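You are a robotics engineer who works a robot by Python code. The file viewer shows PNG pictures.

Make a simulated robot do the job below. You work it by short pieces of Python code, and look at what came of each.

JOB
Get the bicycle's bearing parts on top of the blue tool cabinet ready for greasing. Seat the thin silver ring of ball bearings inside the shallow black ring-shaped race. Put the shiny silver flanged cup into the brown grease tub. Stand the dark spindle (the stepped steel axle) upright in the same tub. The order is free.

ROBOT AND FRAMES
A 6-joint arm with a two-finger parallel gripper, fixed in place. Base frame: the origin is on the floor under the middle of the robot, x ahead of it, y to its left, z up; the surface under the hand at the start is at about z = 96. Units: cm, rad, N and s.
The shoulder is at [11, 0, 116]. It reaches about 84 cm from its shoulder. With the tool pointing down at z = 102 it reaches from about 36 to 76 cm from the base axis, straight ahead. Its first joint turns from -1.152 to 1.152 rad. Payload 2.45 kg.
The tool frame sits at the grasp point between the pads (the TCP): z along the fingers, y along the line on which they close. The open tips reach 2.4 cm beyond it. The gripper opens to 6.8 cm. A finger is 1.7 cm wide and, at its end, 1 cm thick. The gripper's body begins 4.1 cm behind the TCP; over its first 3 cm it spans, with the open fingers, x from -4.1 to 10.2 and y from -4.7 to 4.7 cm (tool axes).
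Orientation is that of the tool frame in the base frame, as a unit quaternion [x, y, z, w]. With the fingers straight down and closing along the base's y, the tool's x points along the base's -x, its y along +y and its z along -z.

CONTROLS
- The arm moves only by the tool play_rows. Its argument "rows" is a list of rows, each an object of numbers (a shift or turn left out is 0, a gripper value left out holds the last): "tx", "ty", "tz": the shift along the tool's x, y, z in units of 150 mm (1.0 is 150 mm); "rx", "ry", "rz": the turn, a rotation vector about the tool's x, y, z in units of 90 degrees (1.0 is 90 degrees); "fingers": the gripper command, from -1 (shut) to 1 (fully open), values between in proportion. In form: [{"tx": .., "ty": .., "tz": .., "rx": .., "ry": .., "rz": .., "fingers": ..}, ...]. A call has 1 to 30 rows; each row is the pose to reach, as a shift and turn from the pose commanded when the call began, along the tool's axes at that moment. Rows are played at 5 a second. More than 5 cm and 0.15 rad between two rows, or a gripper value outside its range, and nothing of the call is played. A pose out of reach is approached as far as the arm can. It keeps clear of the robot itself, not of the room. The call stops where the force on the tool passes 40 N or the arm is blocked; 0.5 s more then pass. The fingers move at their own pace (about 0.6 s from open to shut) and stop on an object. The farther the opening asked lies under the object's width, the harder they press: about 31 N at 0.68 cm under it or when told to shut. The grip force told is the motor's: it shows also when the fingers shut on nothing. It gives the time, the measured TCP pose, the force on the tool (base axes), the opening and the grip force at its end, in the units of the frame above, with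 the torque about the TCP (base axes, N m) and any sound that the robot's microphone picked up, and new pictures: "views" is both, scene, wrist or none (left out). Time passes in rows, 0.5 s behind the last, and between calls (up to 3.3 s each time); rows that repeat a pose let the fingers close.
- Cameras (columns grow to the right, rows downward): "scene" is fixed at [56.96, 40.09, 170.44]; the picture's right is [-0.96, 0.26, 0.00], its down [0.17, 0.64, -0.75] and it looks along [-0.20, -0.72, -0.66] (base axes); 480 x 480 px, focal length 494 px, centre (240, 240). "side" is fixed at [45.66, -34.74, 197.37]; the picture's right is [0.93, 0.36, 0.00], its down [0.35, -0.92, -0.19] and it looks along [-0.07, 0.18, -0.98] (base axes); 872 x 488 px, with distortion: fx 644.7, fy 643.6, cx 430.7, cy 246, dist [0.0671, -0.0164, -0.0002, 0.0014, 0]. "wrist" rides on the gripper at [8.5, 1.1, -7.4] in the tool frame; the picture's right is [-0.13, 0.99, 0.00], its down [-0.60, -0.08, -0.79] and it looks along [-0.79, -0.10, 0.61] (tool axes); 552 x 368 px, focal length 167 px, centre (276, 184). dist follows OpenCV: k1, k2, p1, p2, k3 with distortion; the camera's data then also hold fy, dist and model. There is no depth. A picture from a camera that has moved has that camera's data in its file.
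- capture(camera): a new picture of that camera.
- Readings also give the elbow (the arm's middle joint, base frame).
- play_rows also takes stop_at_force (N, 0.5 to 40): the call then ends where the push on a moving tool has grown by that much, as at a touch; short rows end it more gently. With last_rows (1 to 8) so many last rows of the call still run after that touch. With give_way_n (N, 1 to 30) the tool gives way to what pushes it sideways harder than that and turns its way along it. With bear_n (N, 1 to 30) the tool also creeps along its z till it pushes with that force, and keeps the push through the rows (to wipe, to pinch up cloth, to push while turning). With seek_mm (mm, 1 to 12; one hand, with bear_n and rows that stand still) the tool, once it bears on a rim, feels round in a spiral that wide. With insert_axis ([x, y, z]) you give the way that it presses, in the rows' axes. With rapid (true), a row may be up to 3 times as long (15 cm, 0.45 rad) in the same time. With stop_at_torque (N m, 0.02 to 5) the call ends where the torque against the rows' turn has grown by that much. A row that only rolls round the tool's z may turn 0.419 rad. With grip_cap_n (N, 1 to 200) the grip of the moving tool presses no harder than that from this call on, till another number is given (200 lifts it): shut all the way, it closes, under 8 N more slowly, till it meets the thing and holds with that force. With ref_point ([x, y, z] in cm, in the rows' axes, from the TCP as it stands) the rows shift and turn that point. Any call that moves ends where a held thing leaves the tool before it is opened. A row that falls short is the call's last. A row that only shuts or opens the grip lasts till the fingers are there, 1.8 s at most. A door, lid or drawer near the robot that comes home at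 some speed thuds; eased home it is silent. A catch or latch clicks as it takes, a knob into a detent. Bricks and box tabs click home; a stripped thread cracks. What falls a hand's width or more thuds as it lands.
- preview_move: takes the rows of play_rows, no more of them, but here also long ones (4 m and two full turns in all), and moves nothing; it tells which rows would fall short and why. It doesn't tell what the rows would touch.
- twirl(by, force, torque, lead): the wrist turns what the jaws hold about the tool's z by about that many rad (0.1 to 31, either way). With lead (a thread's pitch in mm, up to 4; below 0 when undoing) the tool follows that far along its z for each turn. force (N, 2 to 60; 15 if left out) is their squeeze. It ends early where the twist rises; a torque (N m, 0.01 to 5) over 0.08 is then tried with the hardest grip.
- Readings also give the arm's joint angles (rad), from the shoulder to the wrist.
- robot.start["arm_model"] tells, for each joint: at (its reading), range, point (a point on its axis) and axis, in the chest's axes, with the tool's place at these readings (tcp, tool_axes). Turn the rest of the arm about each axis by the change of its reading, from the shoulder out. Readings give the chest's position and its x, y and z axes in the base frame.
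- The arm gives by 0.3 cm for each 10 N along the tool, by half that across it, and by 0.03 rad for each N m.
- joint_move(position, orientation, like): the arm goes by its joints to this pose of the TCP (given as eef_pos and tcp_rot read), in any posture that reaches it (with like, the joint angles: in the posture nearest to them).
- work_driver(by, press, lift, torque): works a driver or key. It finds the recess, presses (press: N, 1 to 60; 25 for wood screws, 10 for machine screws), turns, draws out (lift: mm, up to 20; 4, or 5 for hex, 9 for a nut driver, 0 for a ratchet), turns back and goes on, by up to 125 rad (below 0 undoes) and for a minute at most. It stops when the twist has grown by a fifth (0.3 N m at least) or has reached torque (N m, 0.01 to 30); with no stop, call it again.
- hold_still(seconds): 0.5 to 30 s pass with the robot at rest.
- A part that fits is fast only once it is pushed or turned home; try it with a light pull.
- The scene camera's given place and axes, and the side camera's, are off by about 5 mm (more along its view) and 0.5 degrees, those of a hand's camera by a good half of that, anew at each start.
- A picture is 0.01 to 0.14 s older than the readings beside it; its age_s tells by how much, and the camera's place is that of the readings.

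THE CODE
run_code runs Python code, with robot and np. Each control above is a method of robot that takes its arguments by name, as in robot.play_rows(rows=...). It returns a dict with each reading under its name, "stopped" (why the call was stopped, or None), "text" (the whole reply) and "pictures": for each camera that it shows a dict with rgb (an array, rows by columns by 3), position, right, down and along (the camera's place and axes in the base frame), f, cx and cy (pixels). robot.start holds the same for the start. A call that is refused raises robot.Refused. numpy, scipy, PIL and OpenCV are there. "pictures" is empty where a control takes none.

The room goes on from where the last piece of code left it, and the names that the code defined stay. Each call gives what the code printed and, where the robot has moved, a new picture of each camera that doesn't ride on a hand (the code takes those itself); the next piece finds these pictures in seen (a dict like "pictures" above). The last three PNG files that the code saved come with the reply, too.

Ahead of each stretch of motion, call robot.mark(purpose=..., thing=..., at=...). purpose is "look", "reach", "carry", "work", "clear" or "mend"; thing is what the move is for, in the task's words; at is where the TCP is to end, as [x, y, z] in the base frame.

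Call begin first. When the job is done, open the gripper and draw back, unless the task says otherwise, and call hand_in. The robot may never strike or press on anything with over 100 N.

Request:
begin()

```text
The code runs in /workdir/runs/start0.
time_s: 0.0
eef_pos: [46.18, -7.3, 136.78]
tcp_rot: [0.0, 1.0, 0.0, 0.0]
force: [-0.2, 0.2, 0.4]
torque: [0.01, 0.01, 0.01]
gripper_width: 6.79
grip_force: 0.1
joint angles: [0.206, -0.021, 0.0, 1.478, 0.0, 1.684, -0.206]
elbow: [13.08, -0.3, 147.63]
chest position: [10.87, 0.0, 116.05]
chest axes: [[1.0, 0.0, 0.0], [0.0, 1.0, 0.0], [0.0, 0.0, 1.0]]
at 0 s; pictures: scene, side
```

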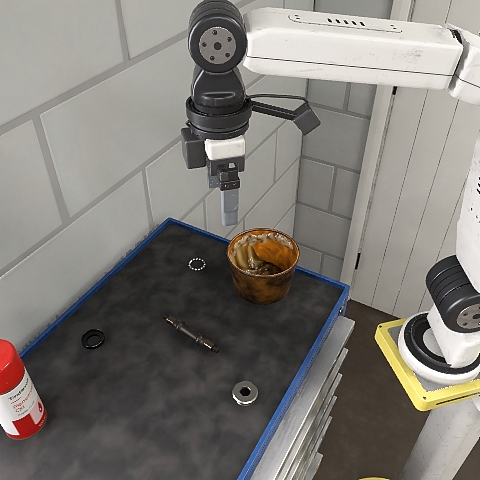

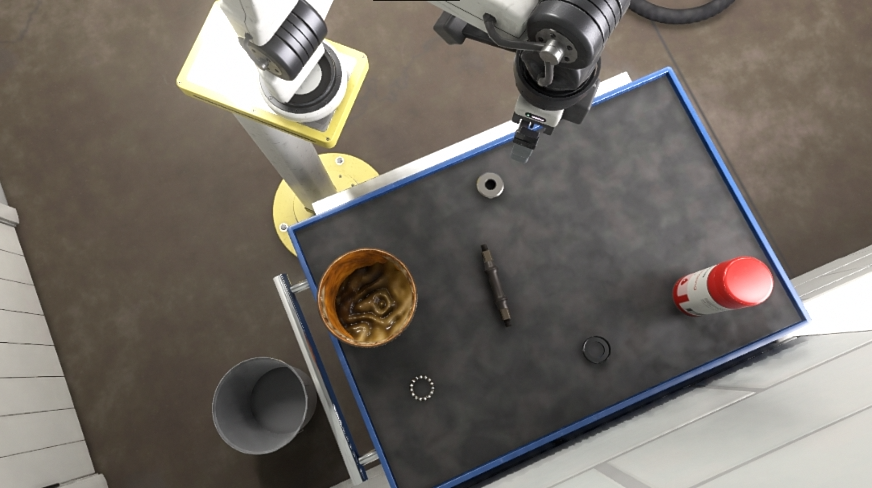

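```python
import numpy as np, cv2
from PIL import Image
S=robot.start
print(S.keys())
for k,v in S.items():
    if k not in('pictures',): print(k,v)
for k,p in S['pictures'].items():
    print(k,{a:(b if a!='rgb' else b.shape) for a,b in p.items()})
w=robot.capture(camera='wrist')
print(w['text'])
Image.fromarray(w['pictures']['wrist']['rgb']).resize((1104,736),Image.LANCZOS).save('w.png')
Image.fromarray(S['pictures']['side']['rgb'][140:440,280:680]).resize((1600,1200),Image.LANCZOS).save('side.png')
Image.fromarray(S['pictures']['scene']['rgb'][190:430,50:330]).resize((1400,1200),Image.LANCZOS).save('scene.png')
```

```text
dict_keys(['stopped', 'text', 'time_s', 'eef_pos', 'tcp_rot', 'force', 'torque', 'gripper_width', 'grip_force', 'joint angles', 'elbow', 'chest position', 'chest axes', 'pictures', 'arm_model'])
stopped None
text time_s: 0.0
eef_pos: [46.18, -7.3, 136.78]
tcp_rot: [0.0, 1.0, 0.0, 0.0]
force: [-0.2, 0.2, 0.4]
torque: [0.01, 0.01, 0.01]
gripper_width: 6.79
grip_force: 0.1
joint angles: [0.206, -0.021, 0.0, 1.478, 0.0, 1.684, -0.206]
elbow: [13.08, -0.3, 147.63]
chest position: [10.87, 0.0, 116.05]
chest axes: [[1.0, 0.0, 0.0], [0.0, 1.0, 0.0], [0.0, 0.0, 1.0]]
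time_s 0.0
eef_pos [46.18, -7.3, 136.78]
tcp_rot [0.0, 1.0, 0.0, 0.0]
force [-0.2, 0.2, 0.4]
torque [0.01, 0.01, 0.01]
gripper_width 6.79
grip_force 0.1
joint angles [0.206, -0.021, 0.0, 1.478, 0.0, 1.684, -0.206]
elbow [13.08, -0.3, 147.63]
chest position [10.87, 0.0, 116.05]
chest axes [[1.0, 0.0, 0.0], [0.0, 1.0, 0.0], [0.0, 0.0, 1.0]]
arm_model {'at': [0.20577, -0.02112, 0.0, 1.4776, -0.00017, 1.68494, -0.20577], 'range': [[-1.11701, 1.11701], [-0.31416, 2.70526], [0.0, 0.0], [0.03491, 2.56563], [-2.86234, 2.86234], [-2.00713, 2.00713], [-3.00197, 3.00197]], 'point': [[0.0, 0.0, -11.8], [0.0, 0.0, 0.0], [-0.2, 0.04, 9.5], [2.15, -0.45, 31.73], [12.51, -2.61, 35.83], [35.21, -7.35, 38.5], [35.21, -7.35, 31.9]], 'axis': [[0.0, 0.0, -1.0], [0.2043, 0.9789, 0.0], [0.0, 0.0, 0.0], [0.2043, 0.9789, 0.0], [0.9725, -0.203, 0.1141], [0.2043, 0.9789, -0.0001], [0.0001, -0.0001, -1.0]], 'slides': [False, False, False, False, False, False, False], 'tcp': [35.21, -7.35, 20.8], 'tool_axes': [[-1.0, 0.0, -0.0001], [0.0, 1.0, -0.0001], [0.0001, -0.0001, -1.0]]}
scene {'position': array([ 56.96,  40.09, 170.44]), 'right': array([-0.9647,  0.2633,  0.    ]), 'down': array([ 0.1737,  0.6366, -0.7514]), 'along': array([-0.1978, -0.7249, -0.6598]), 'f': 493.8, 'cx': 240.0, 'cy': 240.0, 'age_s': 0.05, 'rgb': (480, 480, 3)}
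wrist {'position': array([ 37.73,  -6.37, 144.14]), 'right': array([0.129 , 0.9916, 0.002 ]), 'down': array([ 0.6045, -0.0803,  0.7926]), 'along': array([ 0.7861, -0.101 , -0.6098]), 'f': 167.4, 'cx': 276.0, 'cy': 184.0, 'age_s': 0.024, 'rgb': (368, 552, 3)}
side {'position': array([ 45.66, -34.74, 197.37]), 'right': array([0.9334, 0.3588, 0.    ]), 'down': array([ 0.3522, -0.916 , -0.1919]), 'along': array([-0.0689,  0.1791, -0.9814]), 'f': 644.7, 'cx': 430.7, 'cy': 246.0, 'fy': 643.6, 'dist': array([ 0.0671, -0.0164, -0.0002,  0.0014,  0.    ]), 'model': 'radial', 'age_s': 0.044, 'rgb': (488, 872, 3)}
taken
at 0 s; pictures: w.png, side.png, scene.png
```

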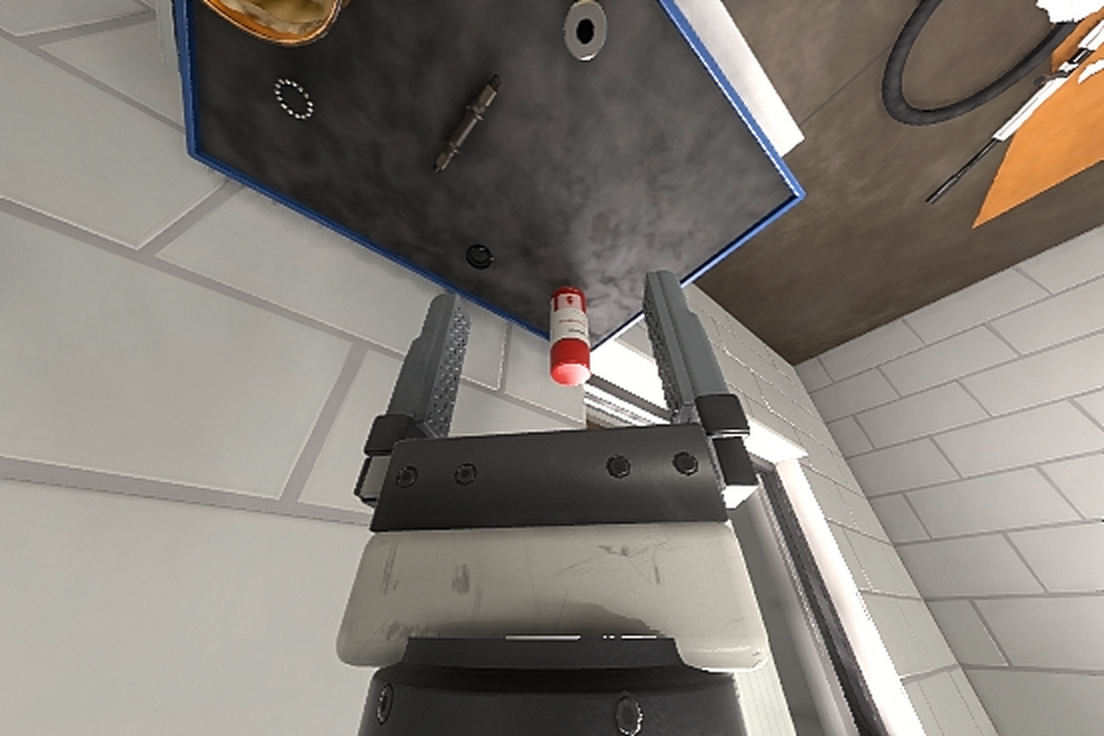

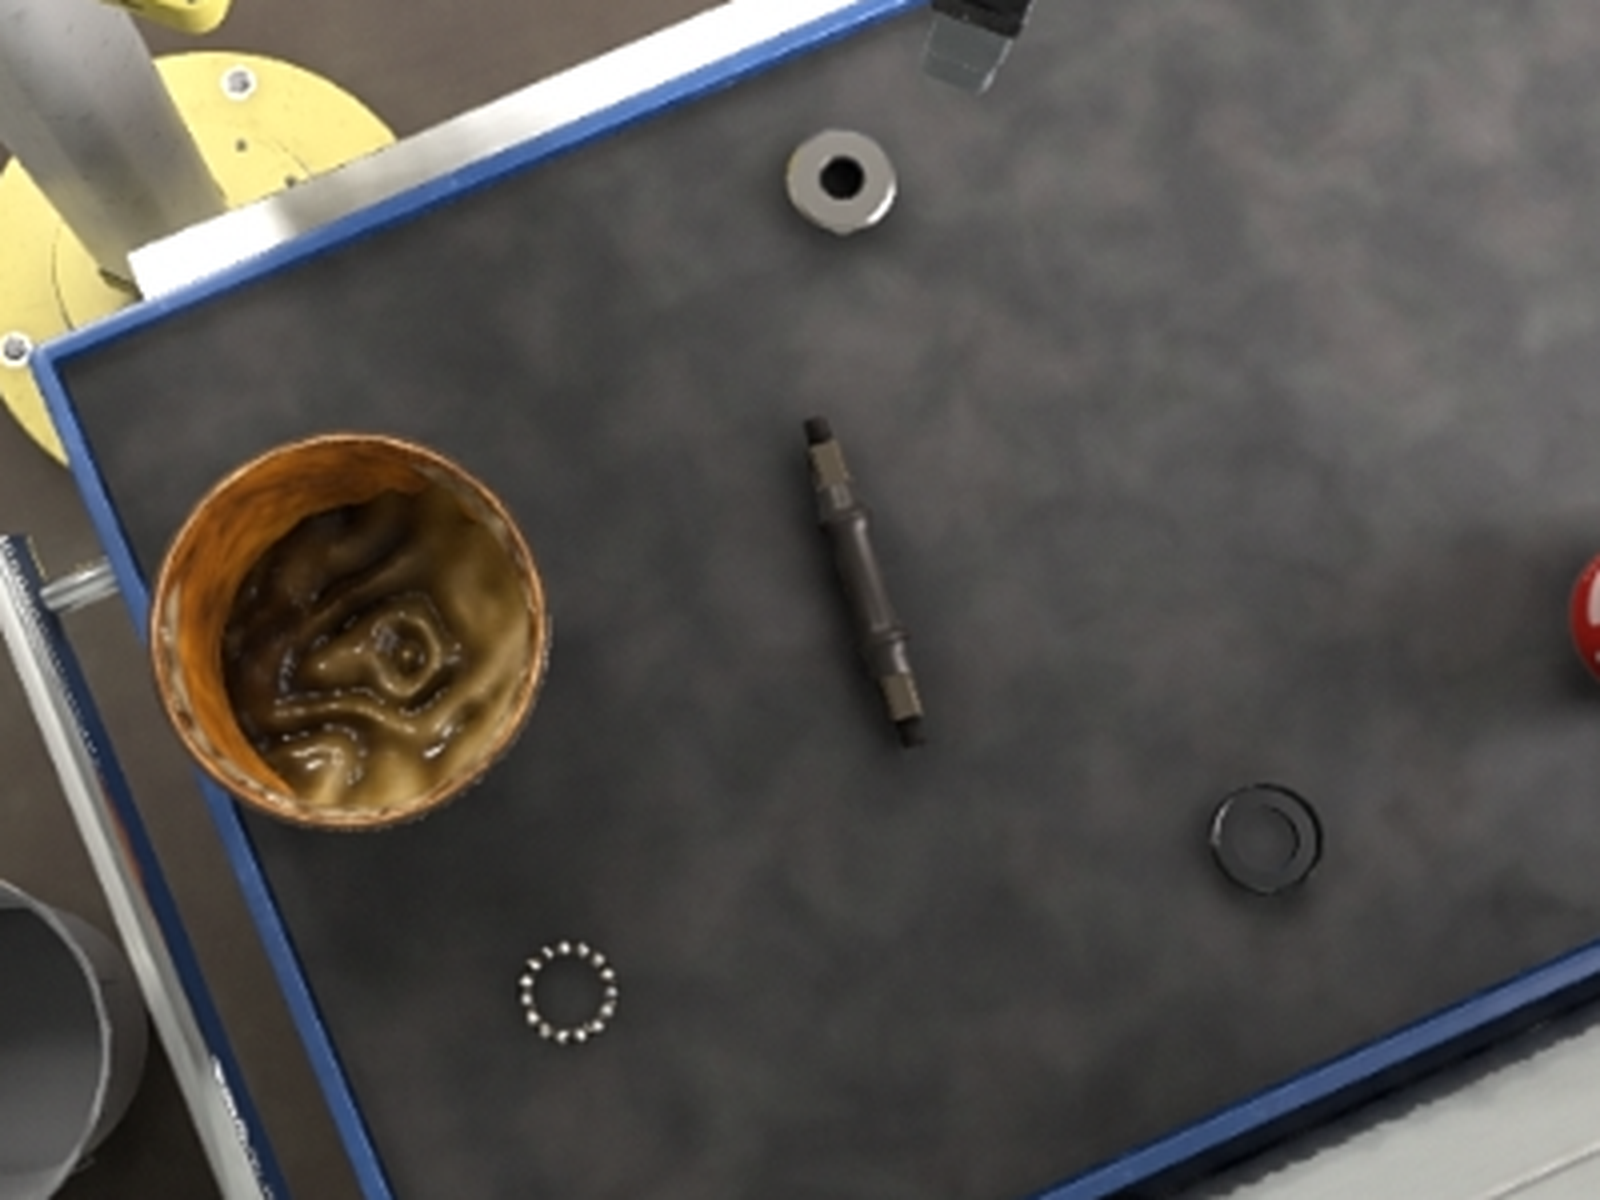

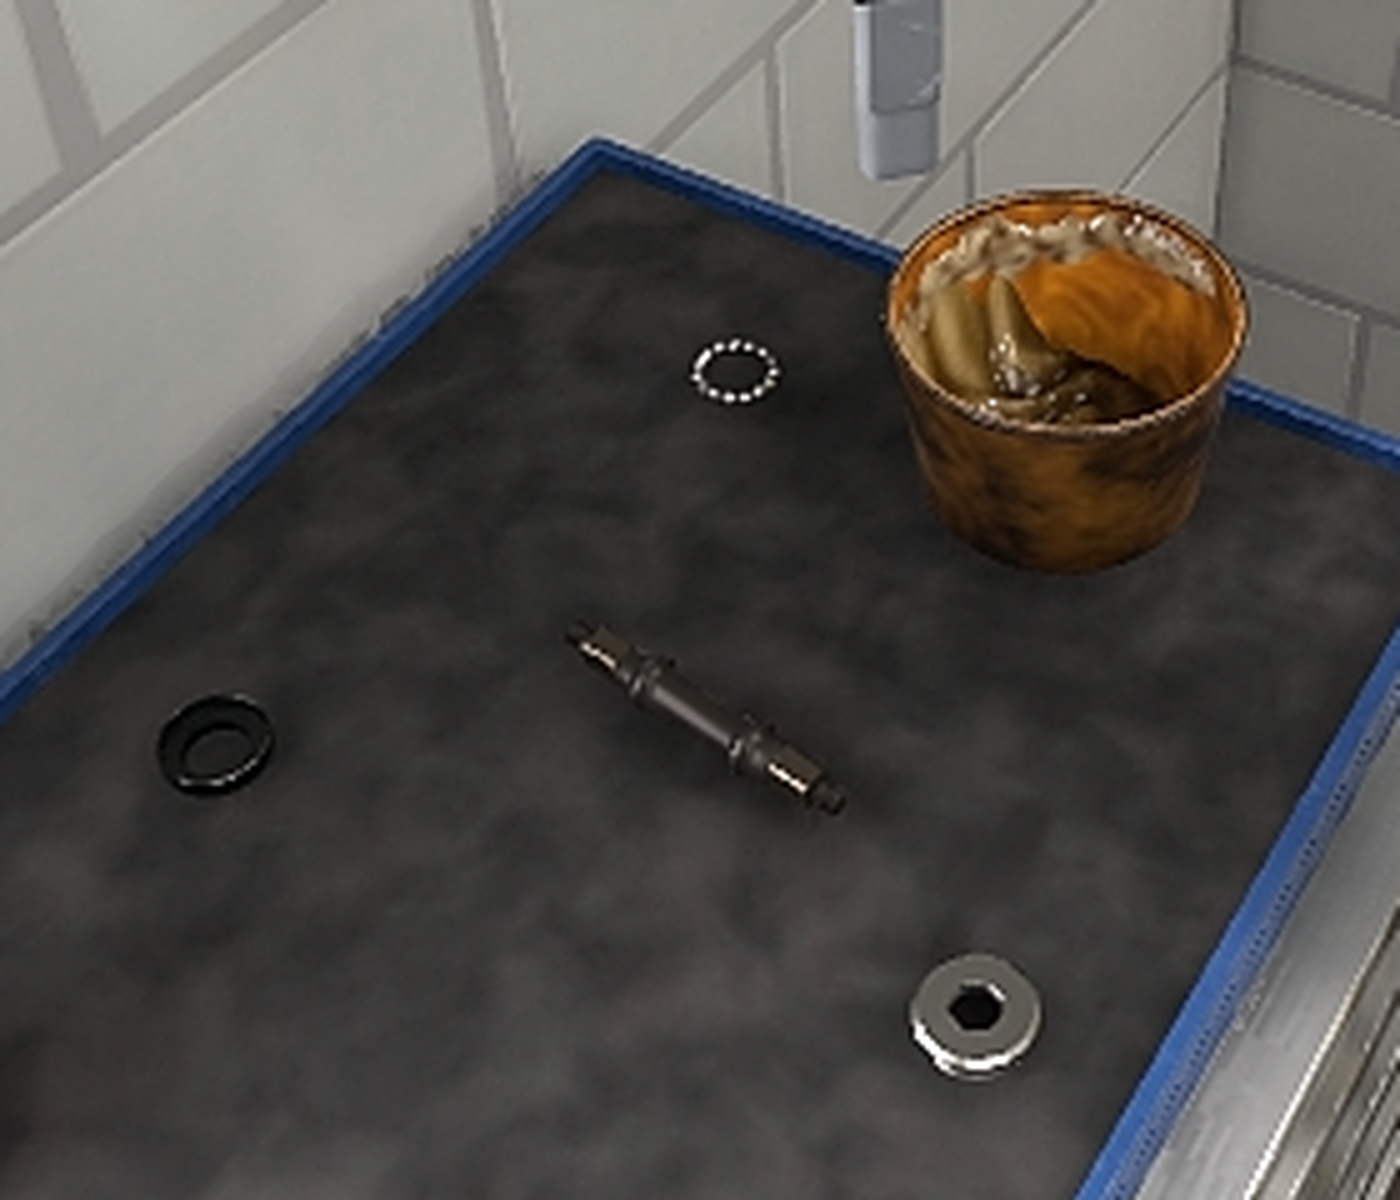

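```python
from scipy.spatial.transform import Rotation as Rot, Slerp
from scipy.optimize import least_squares
def ray(p,u,v):
    fx=p['f']; fy=p.get('fy',fx)
    if 'dist' in p:
        K=np.array([[fx,0,p['cx']],[0,fy,p['cy']],[0,0,1.]])
        x,y=cv2.undistortPoints(np.array([[[u,v]]],float),K,np.array(p['dist'],float))[0,0]
    else: x,y=(u-p['cx'])/fx,(v-p['cy'])/fy
    d=x*np.array(p['right'])+y*np.array(p['down'])+np.array(p['along'])
    return np.array(p['position'],float),d/np.linalg.norm(d)
def proj(p,X):
    X=np.atleast_2d(np.array(X,float))-p['position']
    z=X@p['along'];x=X@p['right']/z;y=X@p['down']/z
    if 'dist' in p:
        k1,k2,p1,p2,k3=p['dist'];r2=x*x+y*y;s=1+k1*r2+k2*r2*r2+k3*r2**3
        x,y=x*s+2*p1*x*y+p2*(r2+2*x*x),y*s+p1*(r2+2*y*y)+2*p2*x*y
    return np.stack([p['cx']+p['f']*x,p['cy']+p.get('fy',p['f'])*y],1)
def onz(p,u,v,z):
    o,d=ray(p,u,v);return o+d*(z-o[2])/d[2]
def tri(obs):
    A=np.zeros((3,3));b=np.zeros(3);rs=[]
    for p,u,v in obs:
        o,d=ray(p,u,v);M=np.eye(3)-np.outer(d,d);A+=M;b+=M@o;rs.append((o,M))
    X=np.linalg.solve(A,b)
    return X,[round(float(np.linalg.norm(M@(X-o))),2) for o,M in rs]
def crop(p,cx,cy,r,s=None,gamma=1,ry=None):
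    ry=ry or r
    im=Image.fromarray(p['rgb']).crop((cx-r,cy-ry,cx+r,cy+ry))
    s=s or max(1,500//(2*r))
    a=np.array(im.resize((2*r*s,2*ry*s),Image.BICUBIC))
    return (255*(a/255.)**gamma).astype(np.uint8)
np.set_printoptions(precision=3,suppress=True)
sc=S['pictures']['scene'];sd=S['pictures']['side'];wr=w['pictures']['wrist']
f_sd=lambda u,v:(sd,280+u/4,140+v/4)
f_sc=lambda u,v:(sc,50+u/5,190+v/5)
f_w=lambda u,v:(wr,u/2,v/2)
F={'ring':[f_sd(569,992),f_sc(735,371),f_w(294,98)],
'race':[f_sd(1266,838),f_sc(215,741),f_w(479,257)],
'cup':[f_sd(842,180),f_sc(976,1006),f_w(585,30)],
'sp1':[f_sd(816,420),f_sc(840,803),f_w(497,76)],
'sp2':[f_sd(912,745),f_sc(570,628),f_w(436,171)],}
for k,o in F.items():
    print(k,*tri(o),'|',*tri(o[:2]),'|',[onz(*q,96.5)[:2] for q in o])
a=np.hstack([crop(sd,422,388,20,12,.7),crop(sd,596,350,20,12,.6),crop(sd,490,185,20,12,.7)])
b=np.hstack([crop(sc,197,264,20,12,.7),crop(sc,93,339,20,12,.6),crop(sc,245,393,20,12,.7)])
c=np.hstack([crop(wr,147,49,20,12,.7),crop(wr,240,128,20,12,.6),crop(wr,292,20,20,12,.7)])
Image.fromarray(np.vstack([a,b,c])).save('a.png')
Image.fromarray(np.hstack([crop(sd,367,298,56,7,.7),crop(sc,263,265,49,8,.7)])).save('b.png')
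Image.fromarray(np.hstack([crop(sd,496,286,48,8,.6),crop(sc,191,334,32,12,.6)])).save('c.png')
```

```text
ring [ 45.459 -37.506  95.18 ] [0.18, 0.17, 0.18] | [ 45.427 -37.469  95.026] [0.14, 0.14] | [array([ 45.297, -37.41 ]), array([ 45.785, -35.973]), array([ 45.318, -36.861])]
race [ 68.362 -22.291  95.984] [0.09, 0.09, 0.14] | [ 68.342 -22.267  95.857] [0.04, 0.04] | [array([ 68.158, -22.345]), array([ 68.283, -21.739]), array([ 68.156, -22.227])]
cup [44.072 -3.619 96.735] [0.13, 0.07, 0.13] | [44.08  -3.532 96.793] [0.07, 0.07] | [array([44.005, -3.428]), array([44.1  , -3.715]), array([44.101, -3.741])]
sp1 [ 46.495 -13.254  96.257] [0.18, 0.13, 0.25] | [ 46.514 -13.097  96.285] [0.07, 0.07] | [array([ 46.448, -13.133]), array([ 46.61 , -12.952]), array([ 46.431, -13.467])]
sp2 [ 54.652 -23.89   96.361] [0.3, 0.16, 0.2] | [ 54.577 -23.887  96.183] [0.21, 0.21] | [array([ 54.344, -23.899]), array([ 54.791, -23.651]), array([ 54.794, -23.947])]
at 0 s; pictures: a.png, b.png, c.png
```

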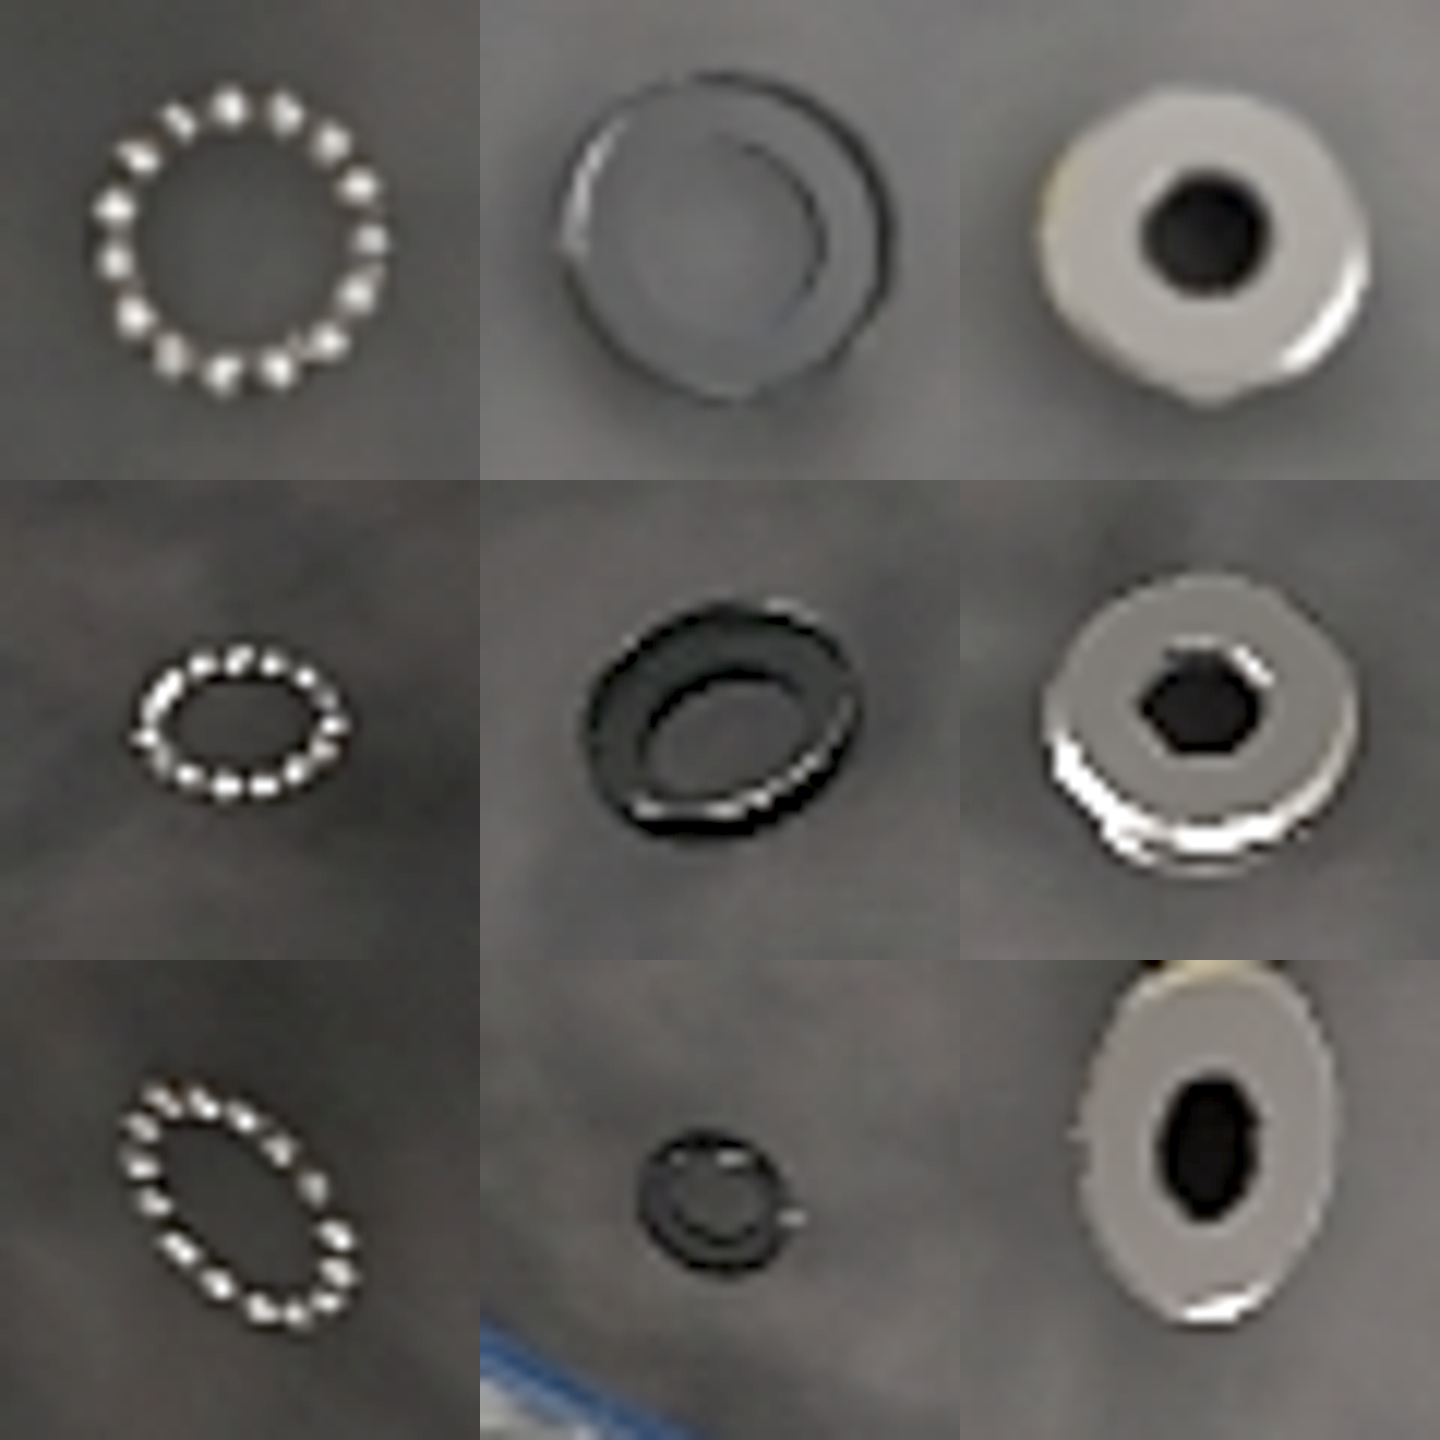

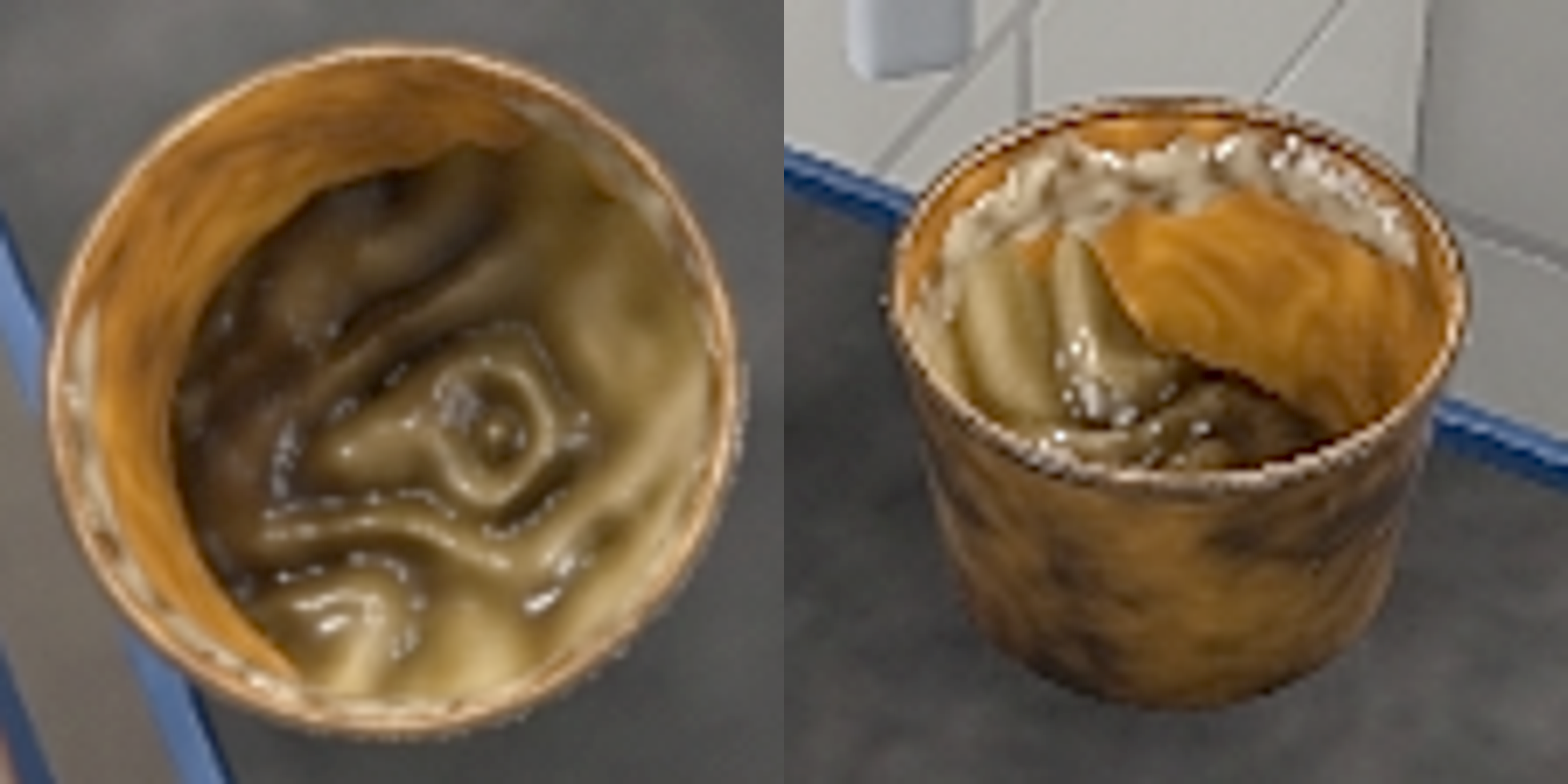

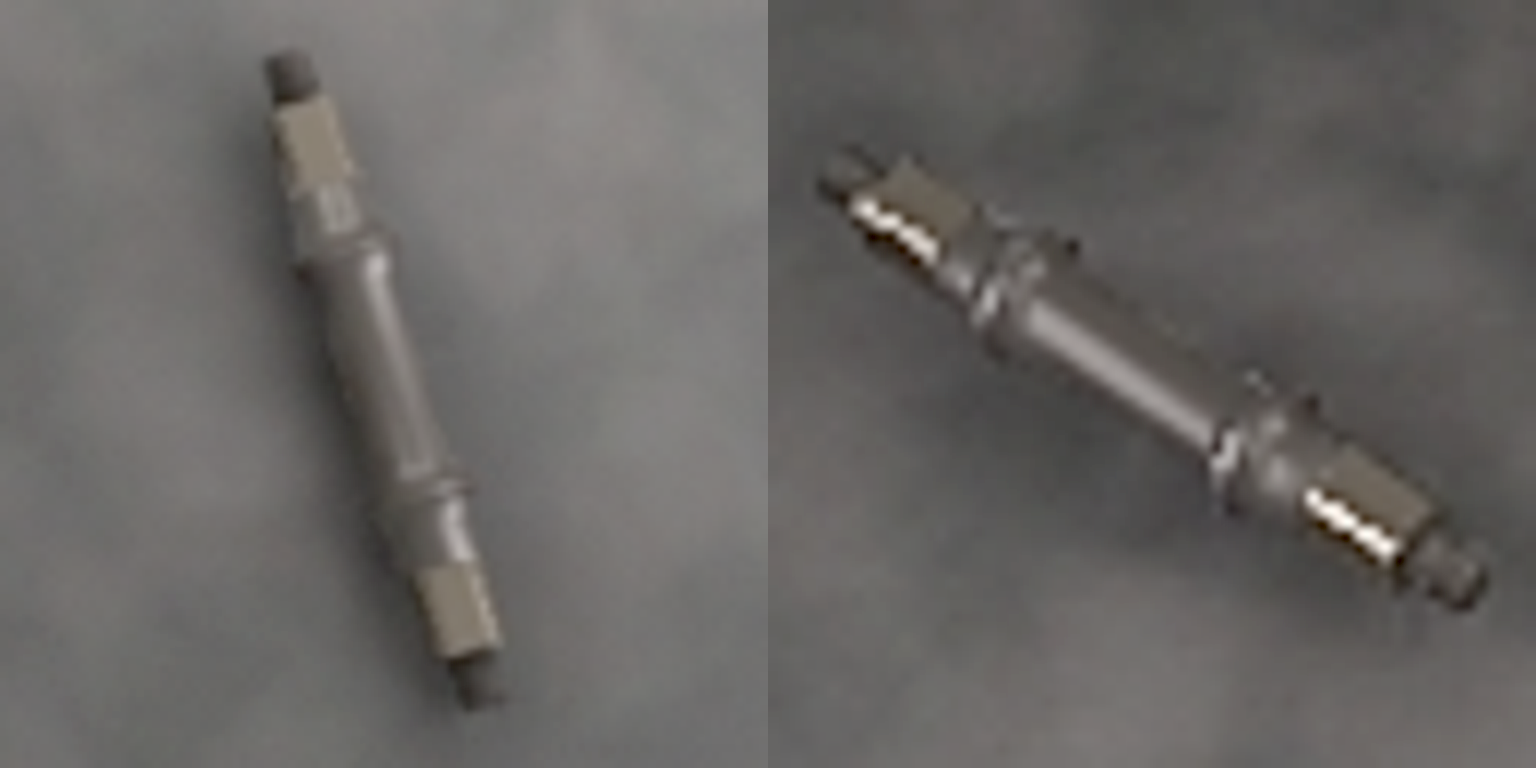

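```python
def fitcircle(obs,x0,fixz=None):
    def res(x):
        z=x[2] if fixz is None else fixz
        r=[]
        for p,u,v in obs:
            th=np.linspace(0,2*np.pi,1441)
            P=np.stack([x[0]+x[3]*np.cos(th),x[1]+x[3]*np.sin(th),z+0*th],1)
            q=proj(p,P);d=np.linalg.norm(q-[u,v],axis=1);i=d.argmin()
            t=q[(i+1)%1440]-q[(i-1)%1440];t/=np.linalg.norm(t)
            e=np.array([u,v])-q[i]
            r.append(t[0]*e[1]-t[1]*e[0])
        return r
    s=least_squares(res,x0,diff_step=1e-4)
    return s.x,np.abs(s.fun).max()
g_sd=lambda u,v:(sd,367-56+u/7,298-56+v/7)
g_sc=lambda u,v:(sc,263-49+(u-784)/8,265-49+v/8)
rim=[g_sd(400,42),g_sd(47,400),g_sd(745,400),g_sd(390,738),g_sd(150,140),g_sd(640,145),g_sd(145,632),g_sd(640,640),g_sc(1170,97),g_sc(888,295),g_sc(1470,290),g_sc(1190,497)]
print('rim',fitcircle(rim,[35,-27,105,7]))
base=[g_sc(1185,712),g_sc(985,630),g_sc(1375,610),g_sc(1070,690),g_sc(1300,680)]
print('base',fitcircle(base,[35,-27,95.4,5.5],fixz=95.2))
for z in(97,99,101): print('dimple',onz(*g_sd(492,430),z))
# cabinet corners
print('far',tri([(sc,169,218.5),(wr,94,77)]))
print('near',tri([(sc,349.5,286),(sd,289,229)]))
print('c3',tri([(sd,670,68),(wr,402,98)]))
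print('c4',onz(sd,809,320,96.3))
# sizes
for n,(cx,cy),o,l,r,t,b,z in [('ring',(422,388),0,92,390,86,395,95.6),('race',(596,350),480,560,895,70,407,96.1),('cup',(490,185),960,1036,1372,85,405,96.8)]:
    f=lambda u,v:onz(sd,cx-20+(u-o)/12,cy-20+v/12,z)
    print(n,np.linalg.norm(f(l,240)-f(r,240)),np.linalg.norm(f(o+240,t)-f(o+240,b)))
```

```text
rim (array([ 33.339, -28.063, 104.159,   7.227]), np.float64(1.244064681778702))
base (array([ 33.618, -27.768,  94.992,   5.663]), np.float64(0.22439158494996936))
dimple [ 34.703 -27.711  97.   ]
dimple [ 34.921 -27.851  99.   ]
dimple [ 35.139 -27.991 101.   ]
far (array([ 49.018, -55.833,  94.694]), [0.3, 0.3])
near (array([ 16.445, -21.851,  95.995]), [0.15, 0.15])
c3 (array([64.921, 26.313, 95.935]), [0.07, 0.07])
c4 [96.64  -6.347 96.3  ]
ring 3.817918447507215 3.8501229462327045
race 4.263436002217496 4.277744326296025
cup 4.520164011505202 4.478160691756735
at 0 s; pictures: none, as the robot has not moved
```

```python
TC=np.array([33.4,-28.0])
def rin(z): return 5.5+(z-95.2)/(104.2-95.2)*(6.85-5.5)
def oncone(p,u,v):
    o,d=ray(p,u,v)
    for z in np.arange(104,94,-.02):
        X=o+d*(z-o[2])/d[2]
        if np.linalg.norm(X[:2]-TC)>rin(z): return X
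for uv in[(470,148),(400,168),(320,192),(240,255),(185,350),(172,440),(200,540),(250,615),(295,675)]: print('sd',uv,oncone(*g_sd(*uv)))
for uv in[(1335,435),(1290,400),(1230,370),(1160,350),(1120,295),(1080,235)]: print('sc',uv,oncone(*g_sc(*uv)))
Image.fromarray(sc['rgb'][:400,:320]).resize((1280,1600),Image.BICUBIC).save('a.png')
Image.fromarray(wr['rgb'][:300,:260]).resize((1300,1500),Image.BICUBIC).save('b.png')
Image.fromarray(sd['rgb'][240:,380:]).resize((1476,744),Image.BICUBIC).save('c.png')
```

```text
sd (470, 148) [ 32.064 -22.161  98.46 ]
sd (400, 168) [ 30.567 -22.967  97.02 ]
sd (320, 192) [ 29.105 -24.125  97.08 ]
sd (240, 255) [ 27.959 -26.081  96.98 ]
sd (185, 350) [ 27.644 -28.502  97.02 ]
sd (172, 440) [ 28.165 -30.466  97.1  ]
sd (200, 540) [ 29.56  -32.282  96.86 ]
sd (250, 615) [ 31.288 -33.418  97.28 ]
sd (295, 675) [ 33.124 -34.289 100.48 ]
sc (1335, 435) [ 28.254 -30.158  95.62 ]
sc (1290, 400) [ 29.067 -31.559  95.82 ]
sc (1230, 370) [ 30.386 -32.785  96.14 ]
sc (1160, 350) [ 32.14  -33.577  96.6  ]
sc (1120, 295) [ 33.185 -34.008  98.5  ]
sc (1080, 235) [ 34.256 -34.278 100.68 ]
at 0 s; pictures: a.png, b.png, c.png
```

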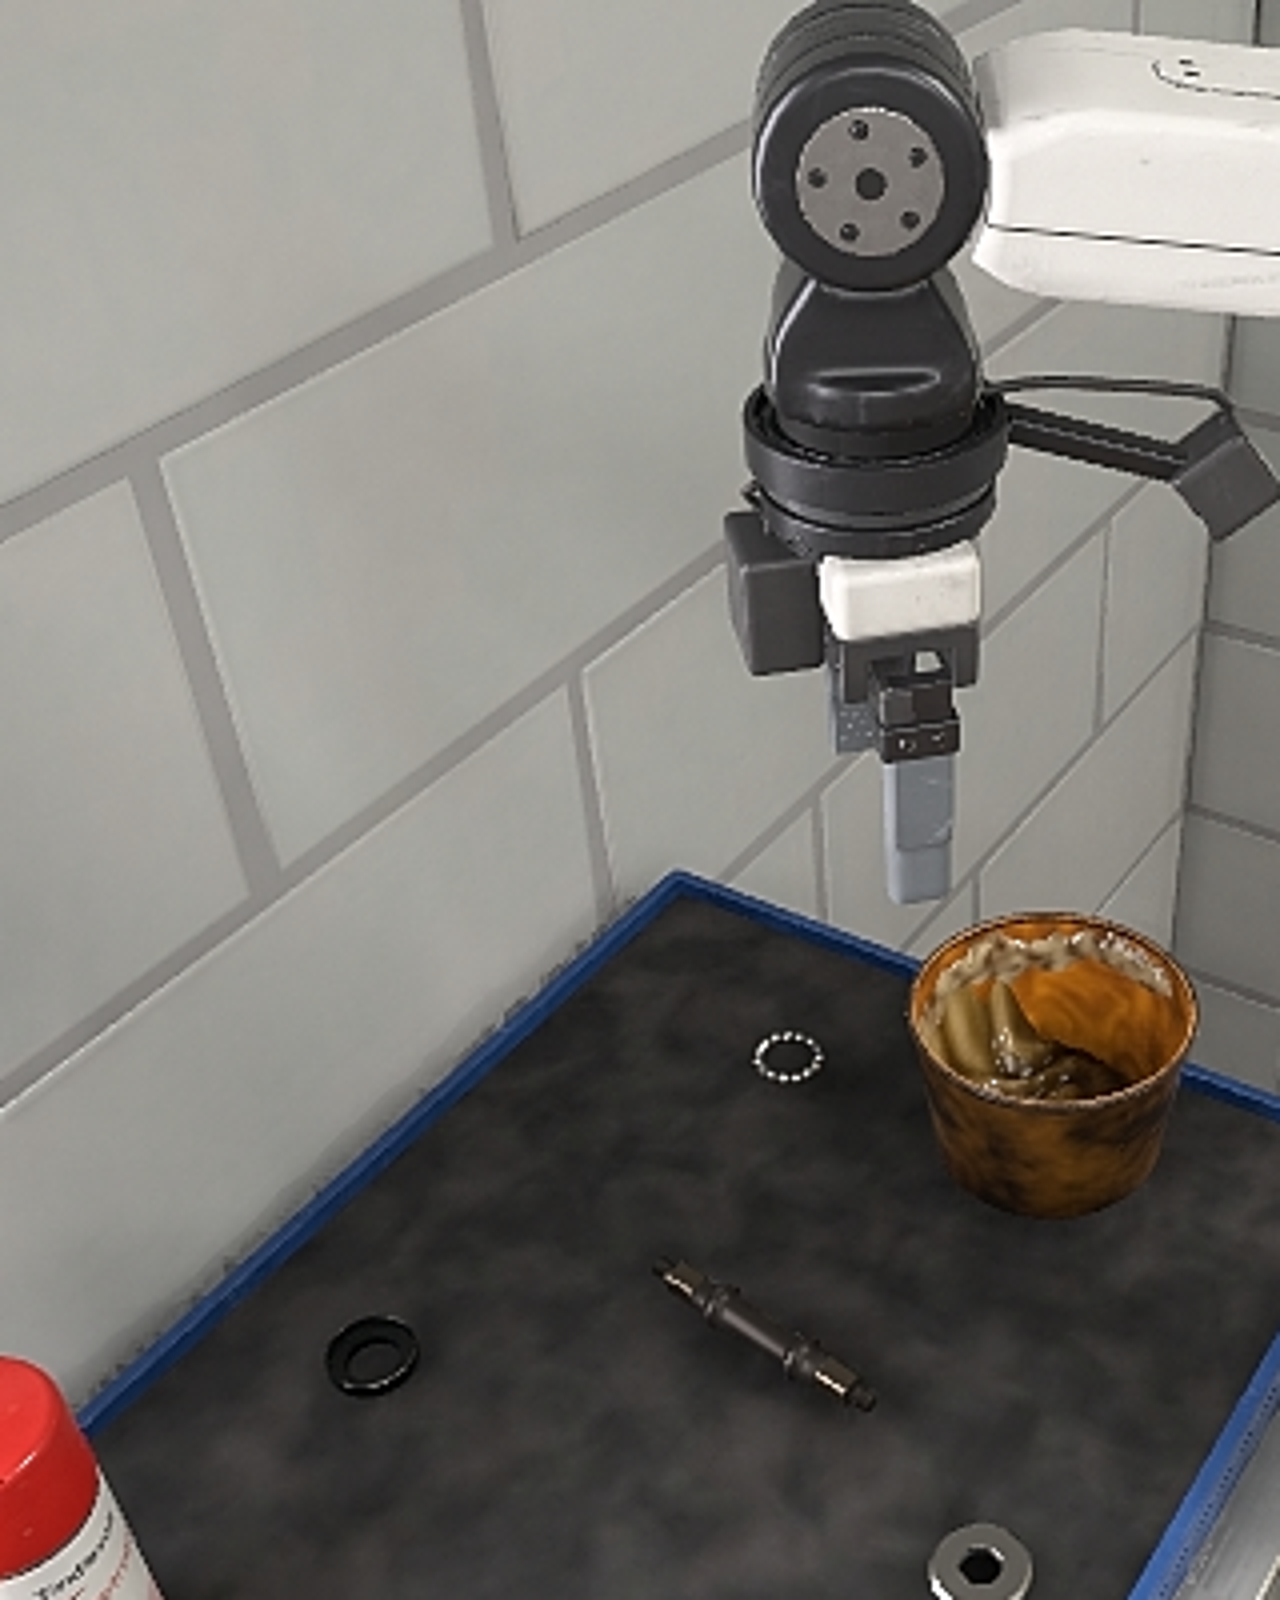

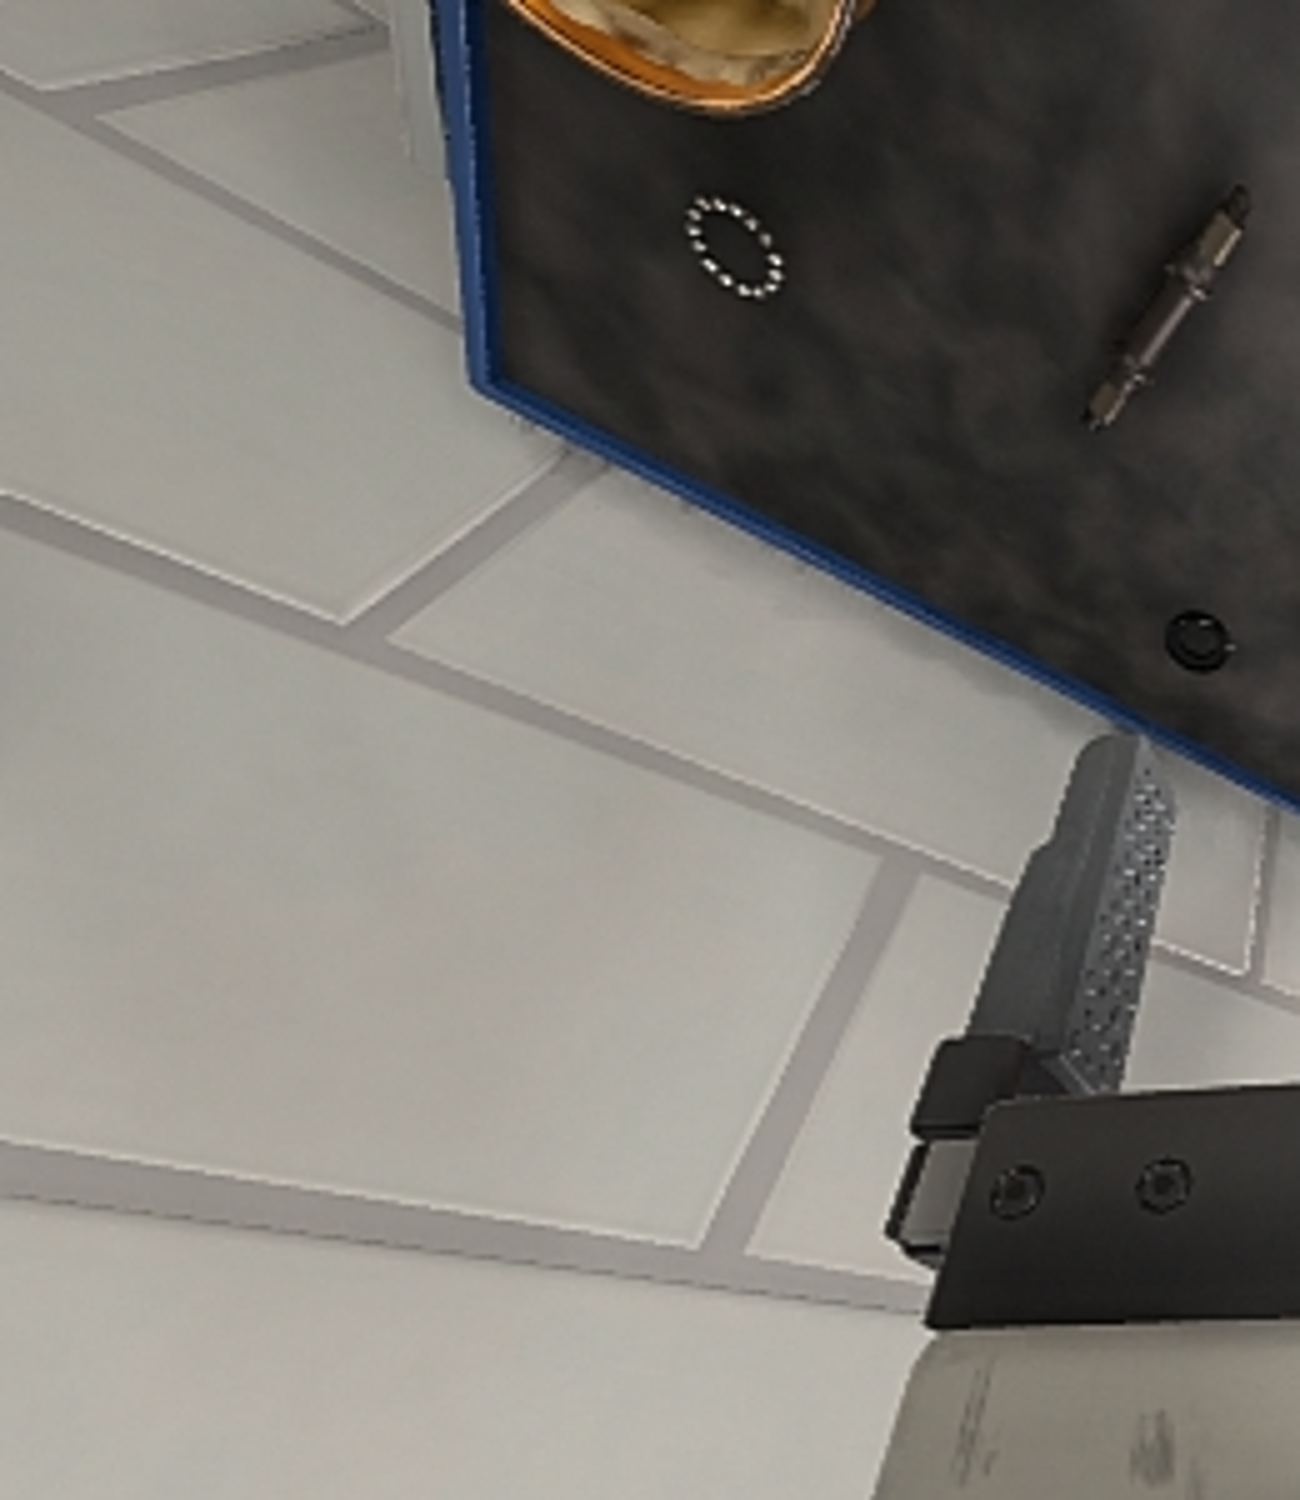

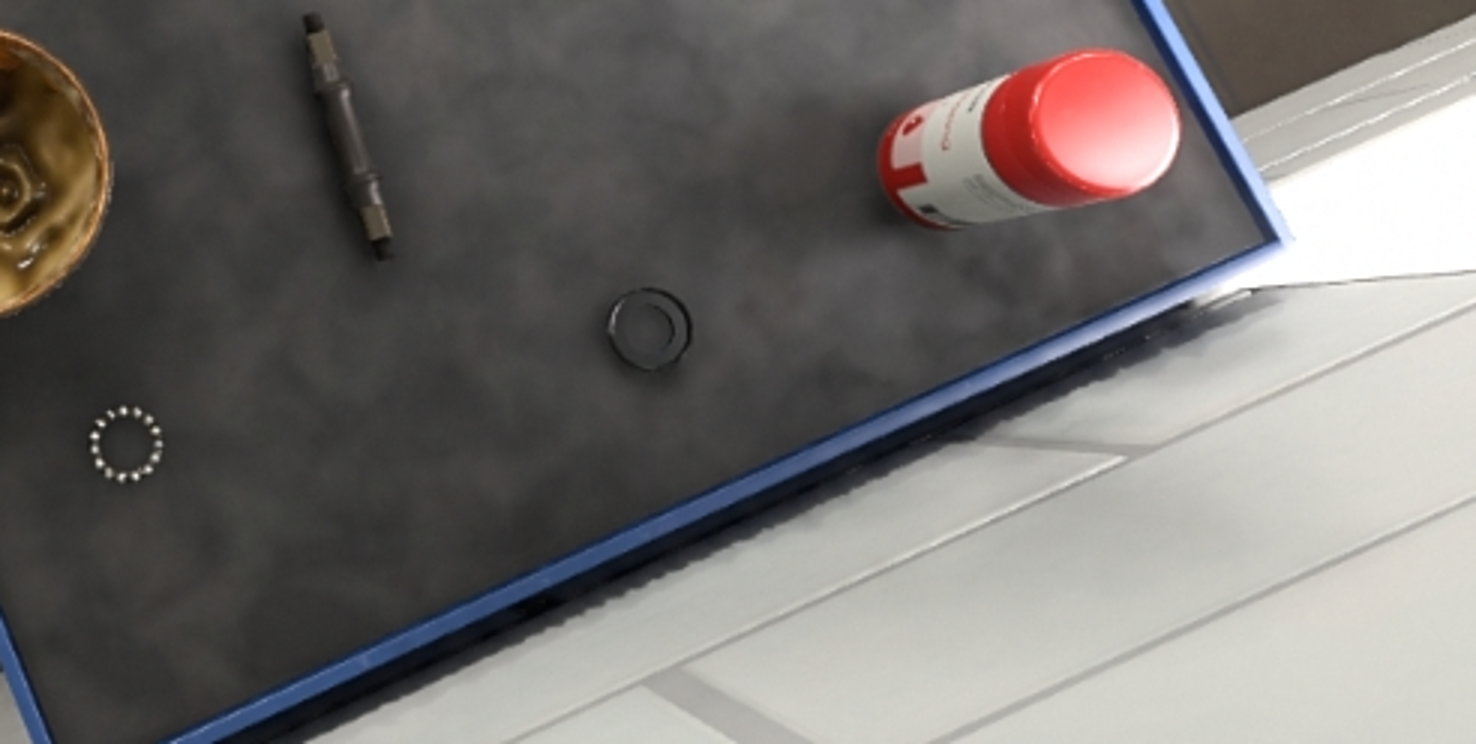

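```python
print('wall',tri([(sc,262/4,880/4),(wr,900/5,860/5),(sd,380+665/3,240+672/3)]),tri([(sc,145/4,465/4),(wr,720/5,1255/5)]),tri([(sc,574/4,672/4),(wr,362/5,635/5)]))
from scipy.interpolate import BSpline
last=S; LOG=[]
def ori(az,tilt=0):
    # az: azimuth (deg) of tool x when pointing down; tilt>0 swings the fingers toward tool x
    a=np.radians(az);x=np.array([np.cos(a),np.sin(a),0]);z=np.array([0,0,-1.]);y=np.cross(z,x)
    return Rot.from_matrix(np.stack([x,y,z],1))*Rot.from_rotvec([0,np.radians(tilt),0])
def pose(r=None):
    r=r or last
    return np.array(r['eef_pos'],float),Rot.from_quat(r['tcp_rot'])
fw=lambda wd:float(np.clip(wd/6.8*2-1,-1,1))
def mkrow(P,R,f=None):
    p0,R0=pose();t=R0.inv().apply(P-p0)/15;r=(R0.inv()*R).as_rotvec()/(np.pi/2)
    d=dict(tx=t[0],ty=t[1],tz=t[2],rx=r[0],ry=r[1],rz=r[2]);d={k:float(v) for k,v in d.items()}
    if f is not None:d['fingers']=float(f)
    return d
def sm(s): s=np.clip(s,0,1);return s*s*(3-2*s)
def plan(pts,R=None,step=3.5,rspan=(0,1),width=None,wspan=(0,1),nmin=3,rstep=.135):
    p0,R0=pose();R=R0 if R is None else R
    C=np.array([p0]+[np.array(p,float) for p in pts]);k=min(2,len(C)-1)
    kn=np.r_[[0]*k,np.linspace(0,1,len(C)-k+1),[1]*k]
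    Q=BSpline(kn,C,k)(np.linspace(0,1,600));L=np.r_[0,np.cumsum(np.linalg.norm(np.diff(Q,axis=0),axis=1))]
    rv=(R0.inv()*R).as_rotvec()
    for n in range(nmin,200):
        t=np.arange(n+1)/n
        v=np.minimum(1,np.minimum((t[1:]-.5/n)/.25,(1-t[1:]+.5/n)/.3));s=np.r_[0,np.cumsum(v)];s/=s[-1]
        P=np.stack([np.interp(s*L[-1],L,Q[:,i]) for i in range(3)],1)
        a=np.clip((s-rspan[0])/(rspan[1]-rspan[0]),0,1)
        if np.linalg.norm(np.diff(P,axis=0),axis=1).max()<=step and np.diff(a).max()*np.linalg.norm(rv)<=rstep:break
    Rs=[R0*Rot.from_rotvec(rv*x) for x in a]
    w0=last['gripper_width']
    fs=[None if width is None else fw(w0+(width-w0)*np.clip((x-wspan[0])/(wspan[1]-wspan[0]),0,1)) for x in s]
    return [mkrow(P[i],Rs[i],fs[i]) for i in range(1,n+1)],P,Rs
def play(rows,**kw):
    global last
    kw.setdefault('views','wrist')
    last=robot.play_rows(rows=rows,**kw);LOG.append(last)
    print(len(LOG)-1,'n',len(rows),'|',last['text'].split('elbow')[0].replace('\n','; '),'| stopped',last['stopped'],'|',last['text'].split('chest axes')[-1].split('\n',1)[1:])
    return last
def W(i=-1): return LOG[i]['pictures']['wrist']
def showw(name='w.png',p=None): Image.fromarray((p or W())['rgb']).resize((1656,1104),Image.BICUBIC).save(name)
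rows,P,Rs=plan([[44.2,-3.9,116],[44.07,-3.6,104]],ori(175),step=4.5)
print(robot.preview_move(rows=rows)['text'])
robot.mark(purpose='reach',thing='shiny silver flanged cup',at=[44.07,-3.6,98.2])
play(rows);showw()
```

```text
wall (array([ 69.403, -37.561, 112.589]), [0.09, 0.18, 0.11]) (array([ 69.109, -37.228, 133.984]), [0.23, 0.23]) (array([ 53.271, -53.314, 111.542]), [0.2, 0.2])
every row is in reach
0 n 11 | time_s: 2.8; eef_pos: [44.17, -3.72, 103.98]; tcp_rot: [0.044, 0.999, -0.002, -0.001]; force: [-0.1, -0.3, 0.3]; torque: [-0.04, 0.05, -0.02]; gripper_width: 6.79; grip_force: 0.1; joint angles: [0.108, 0.209, 0.0, 2.246, -0.005, 0.686, -0.014];  | stopped None | []
at 3 s; pictures: scene, side, w.png
```

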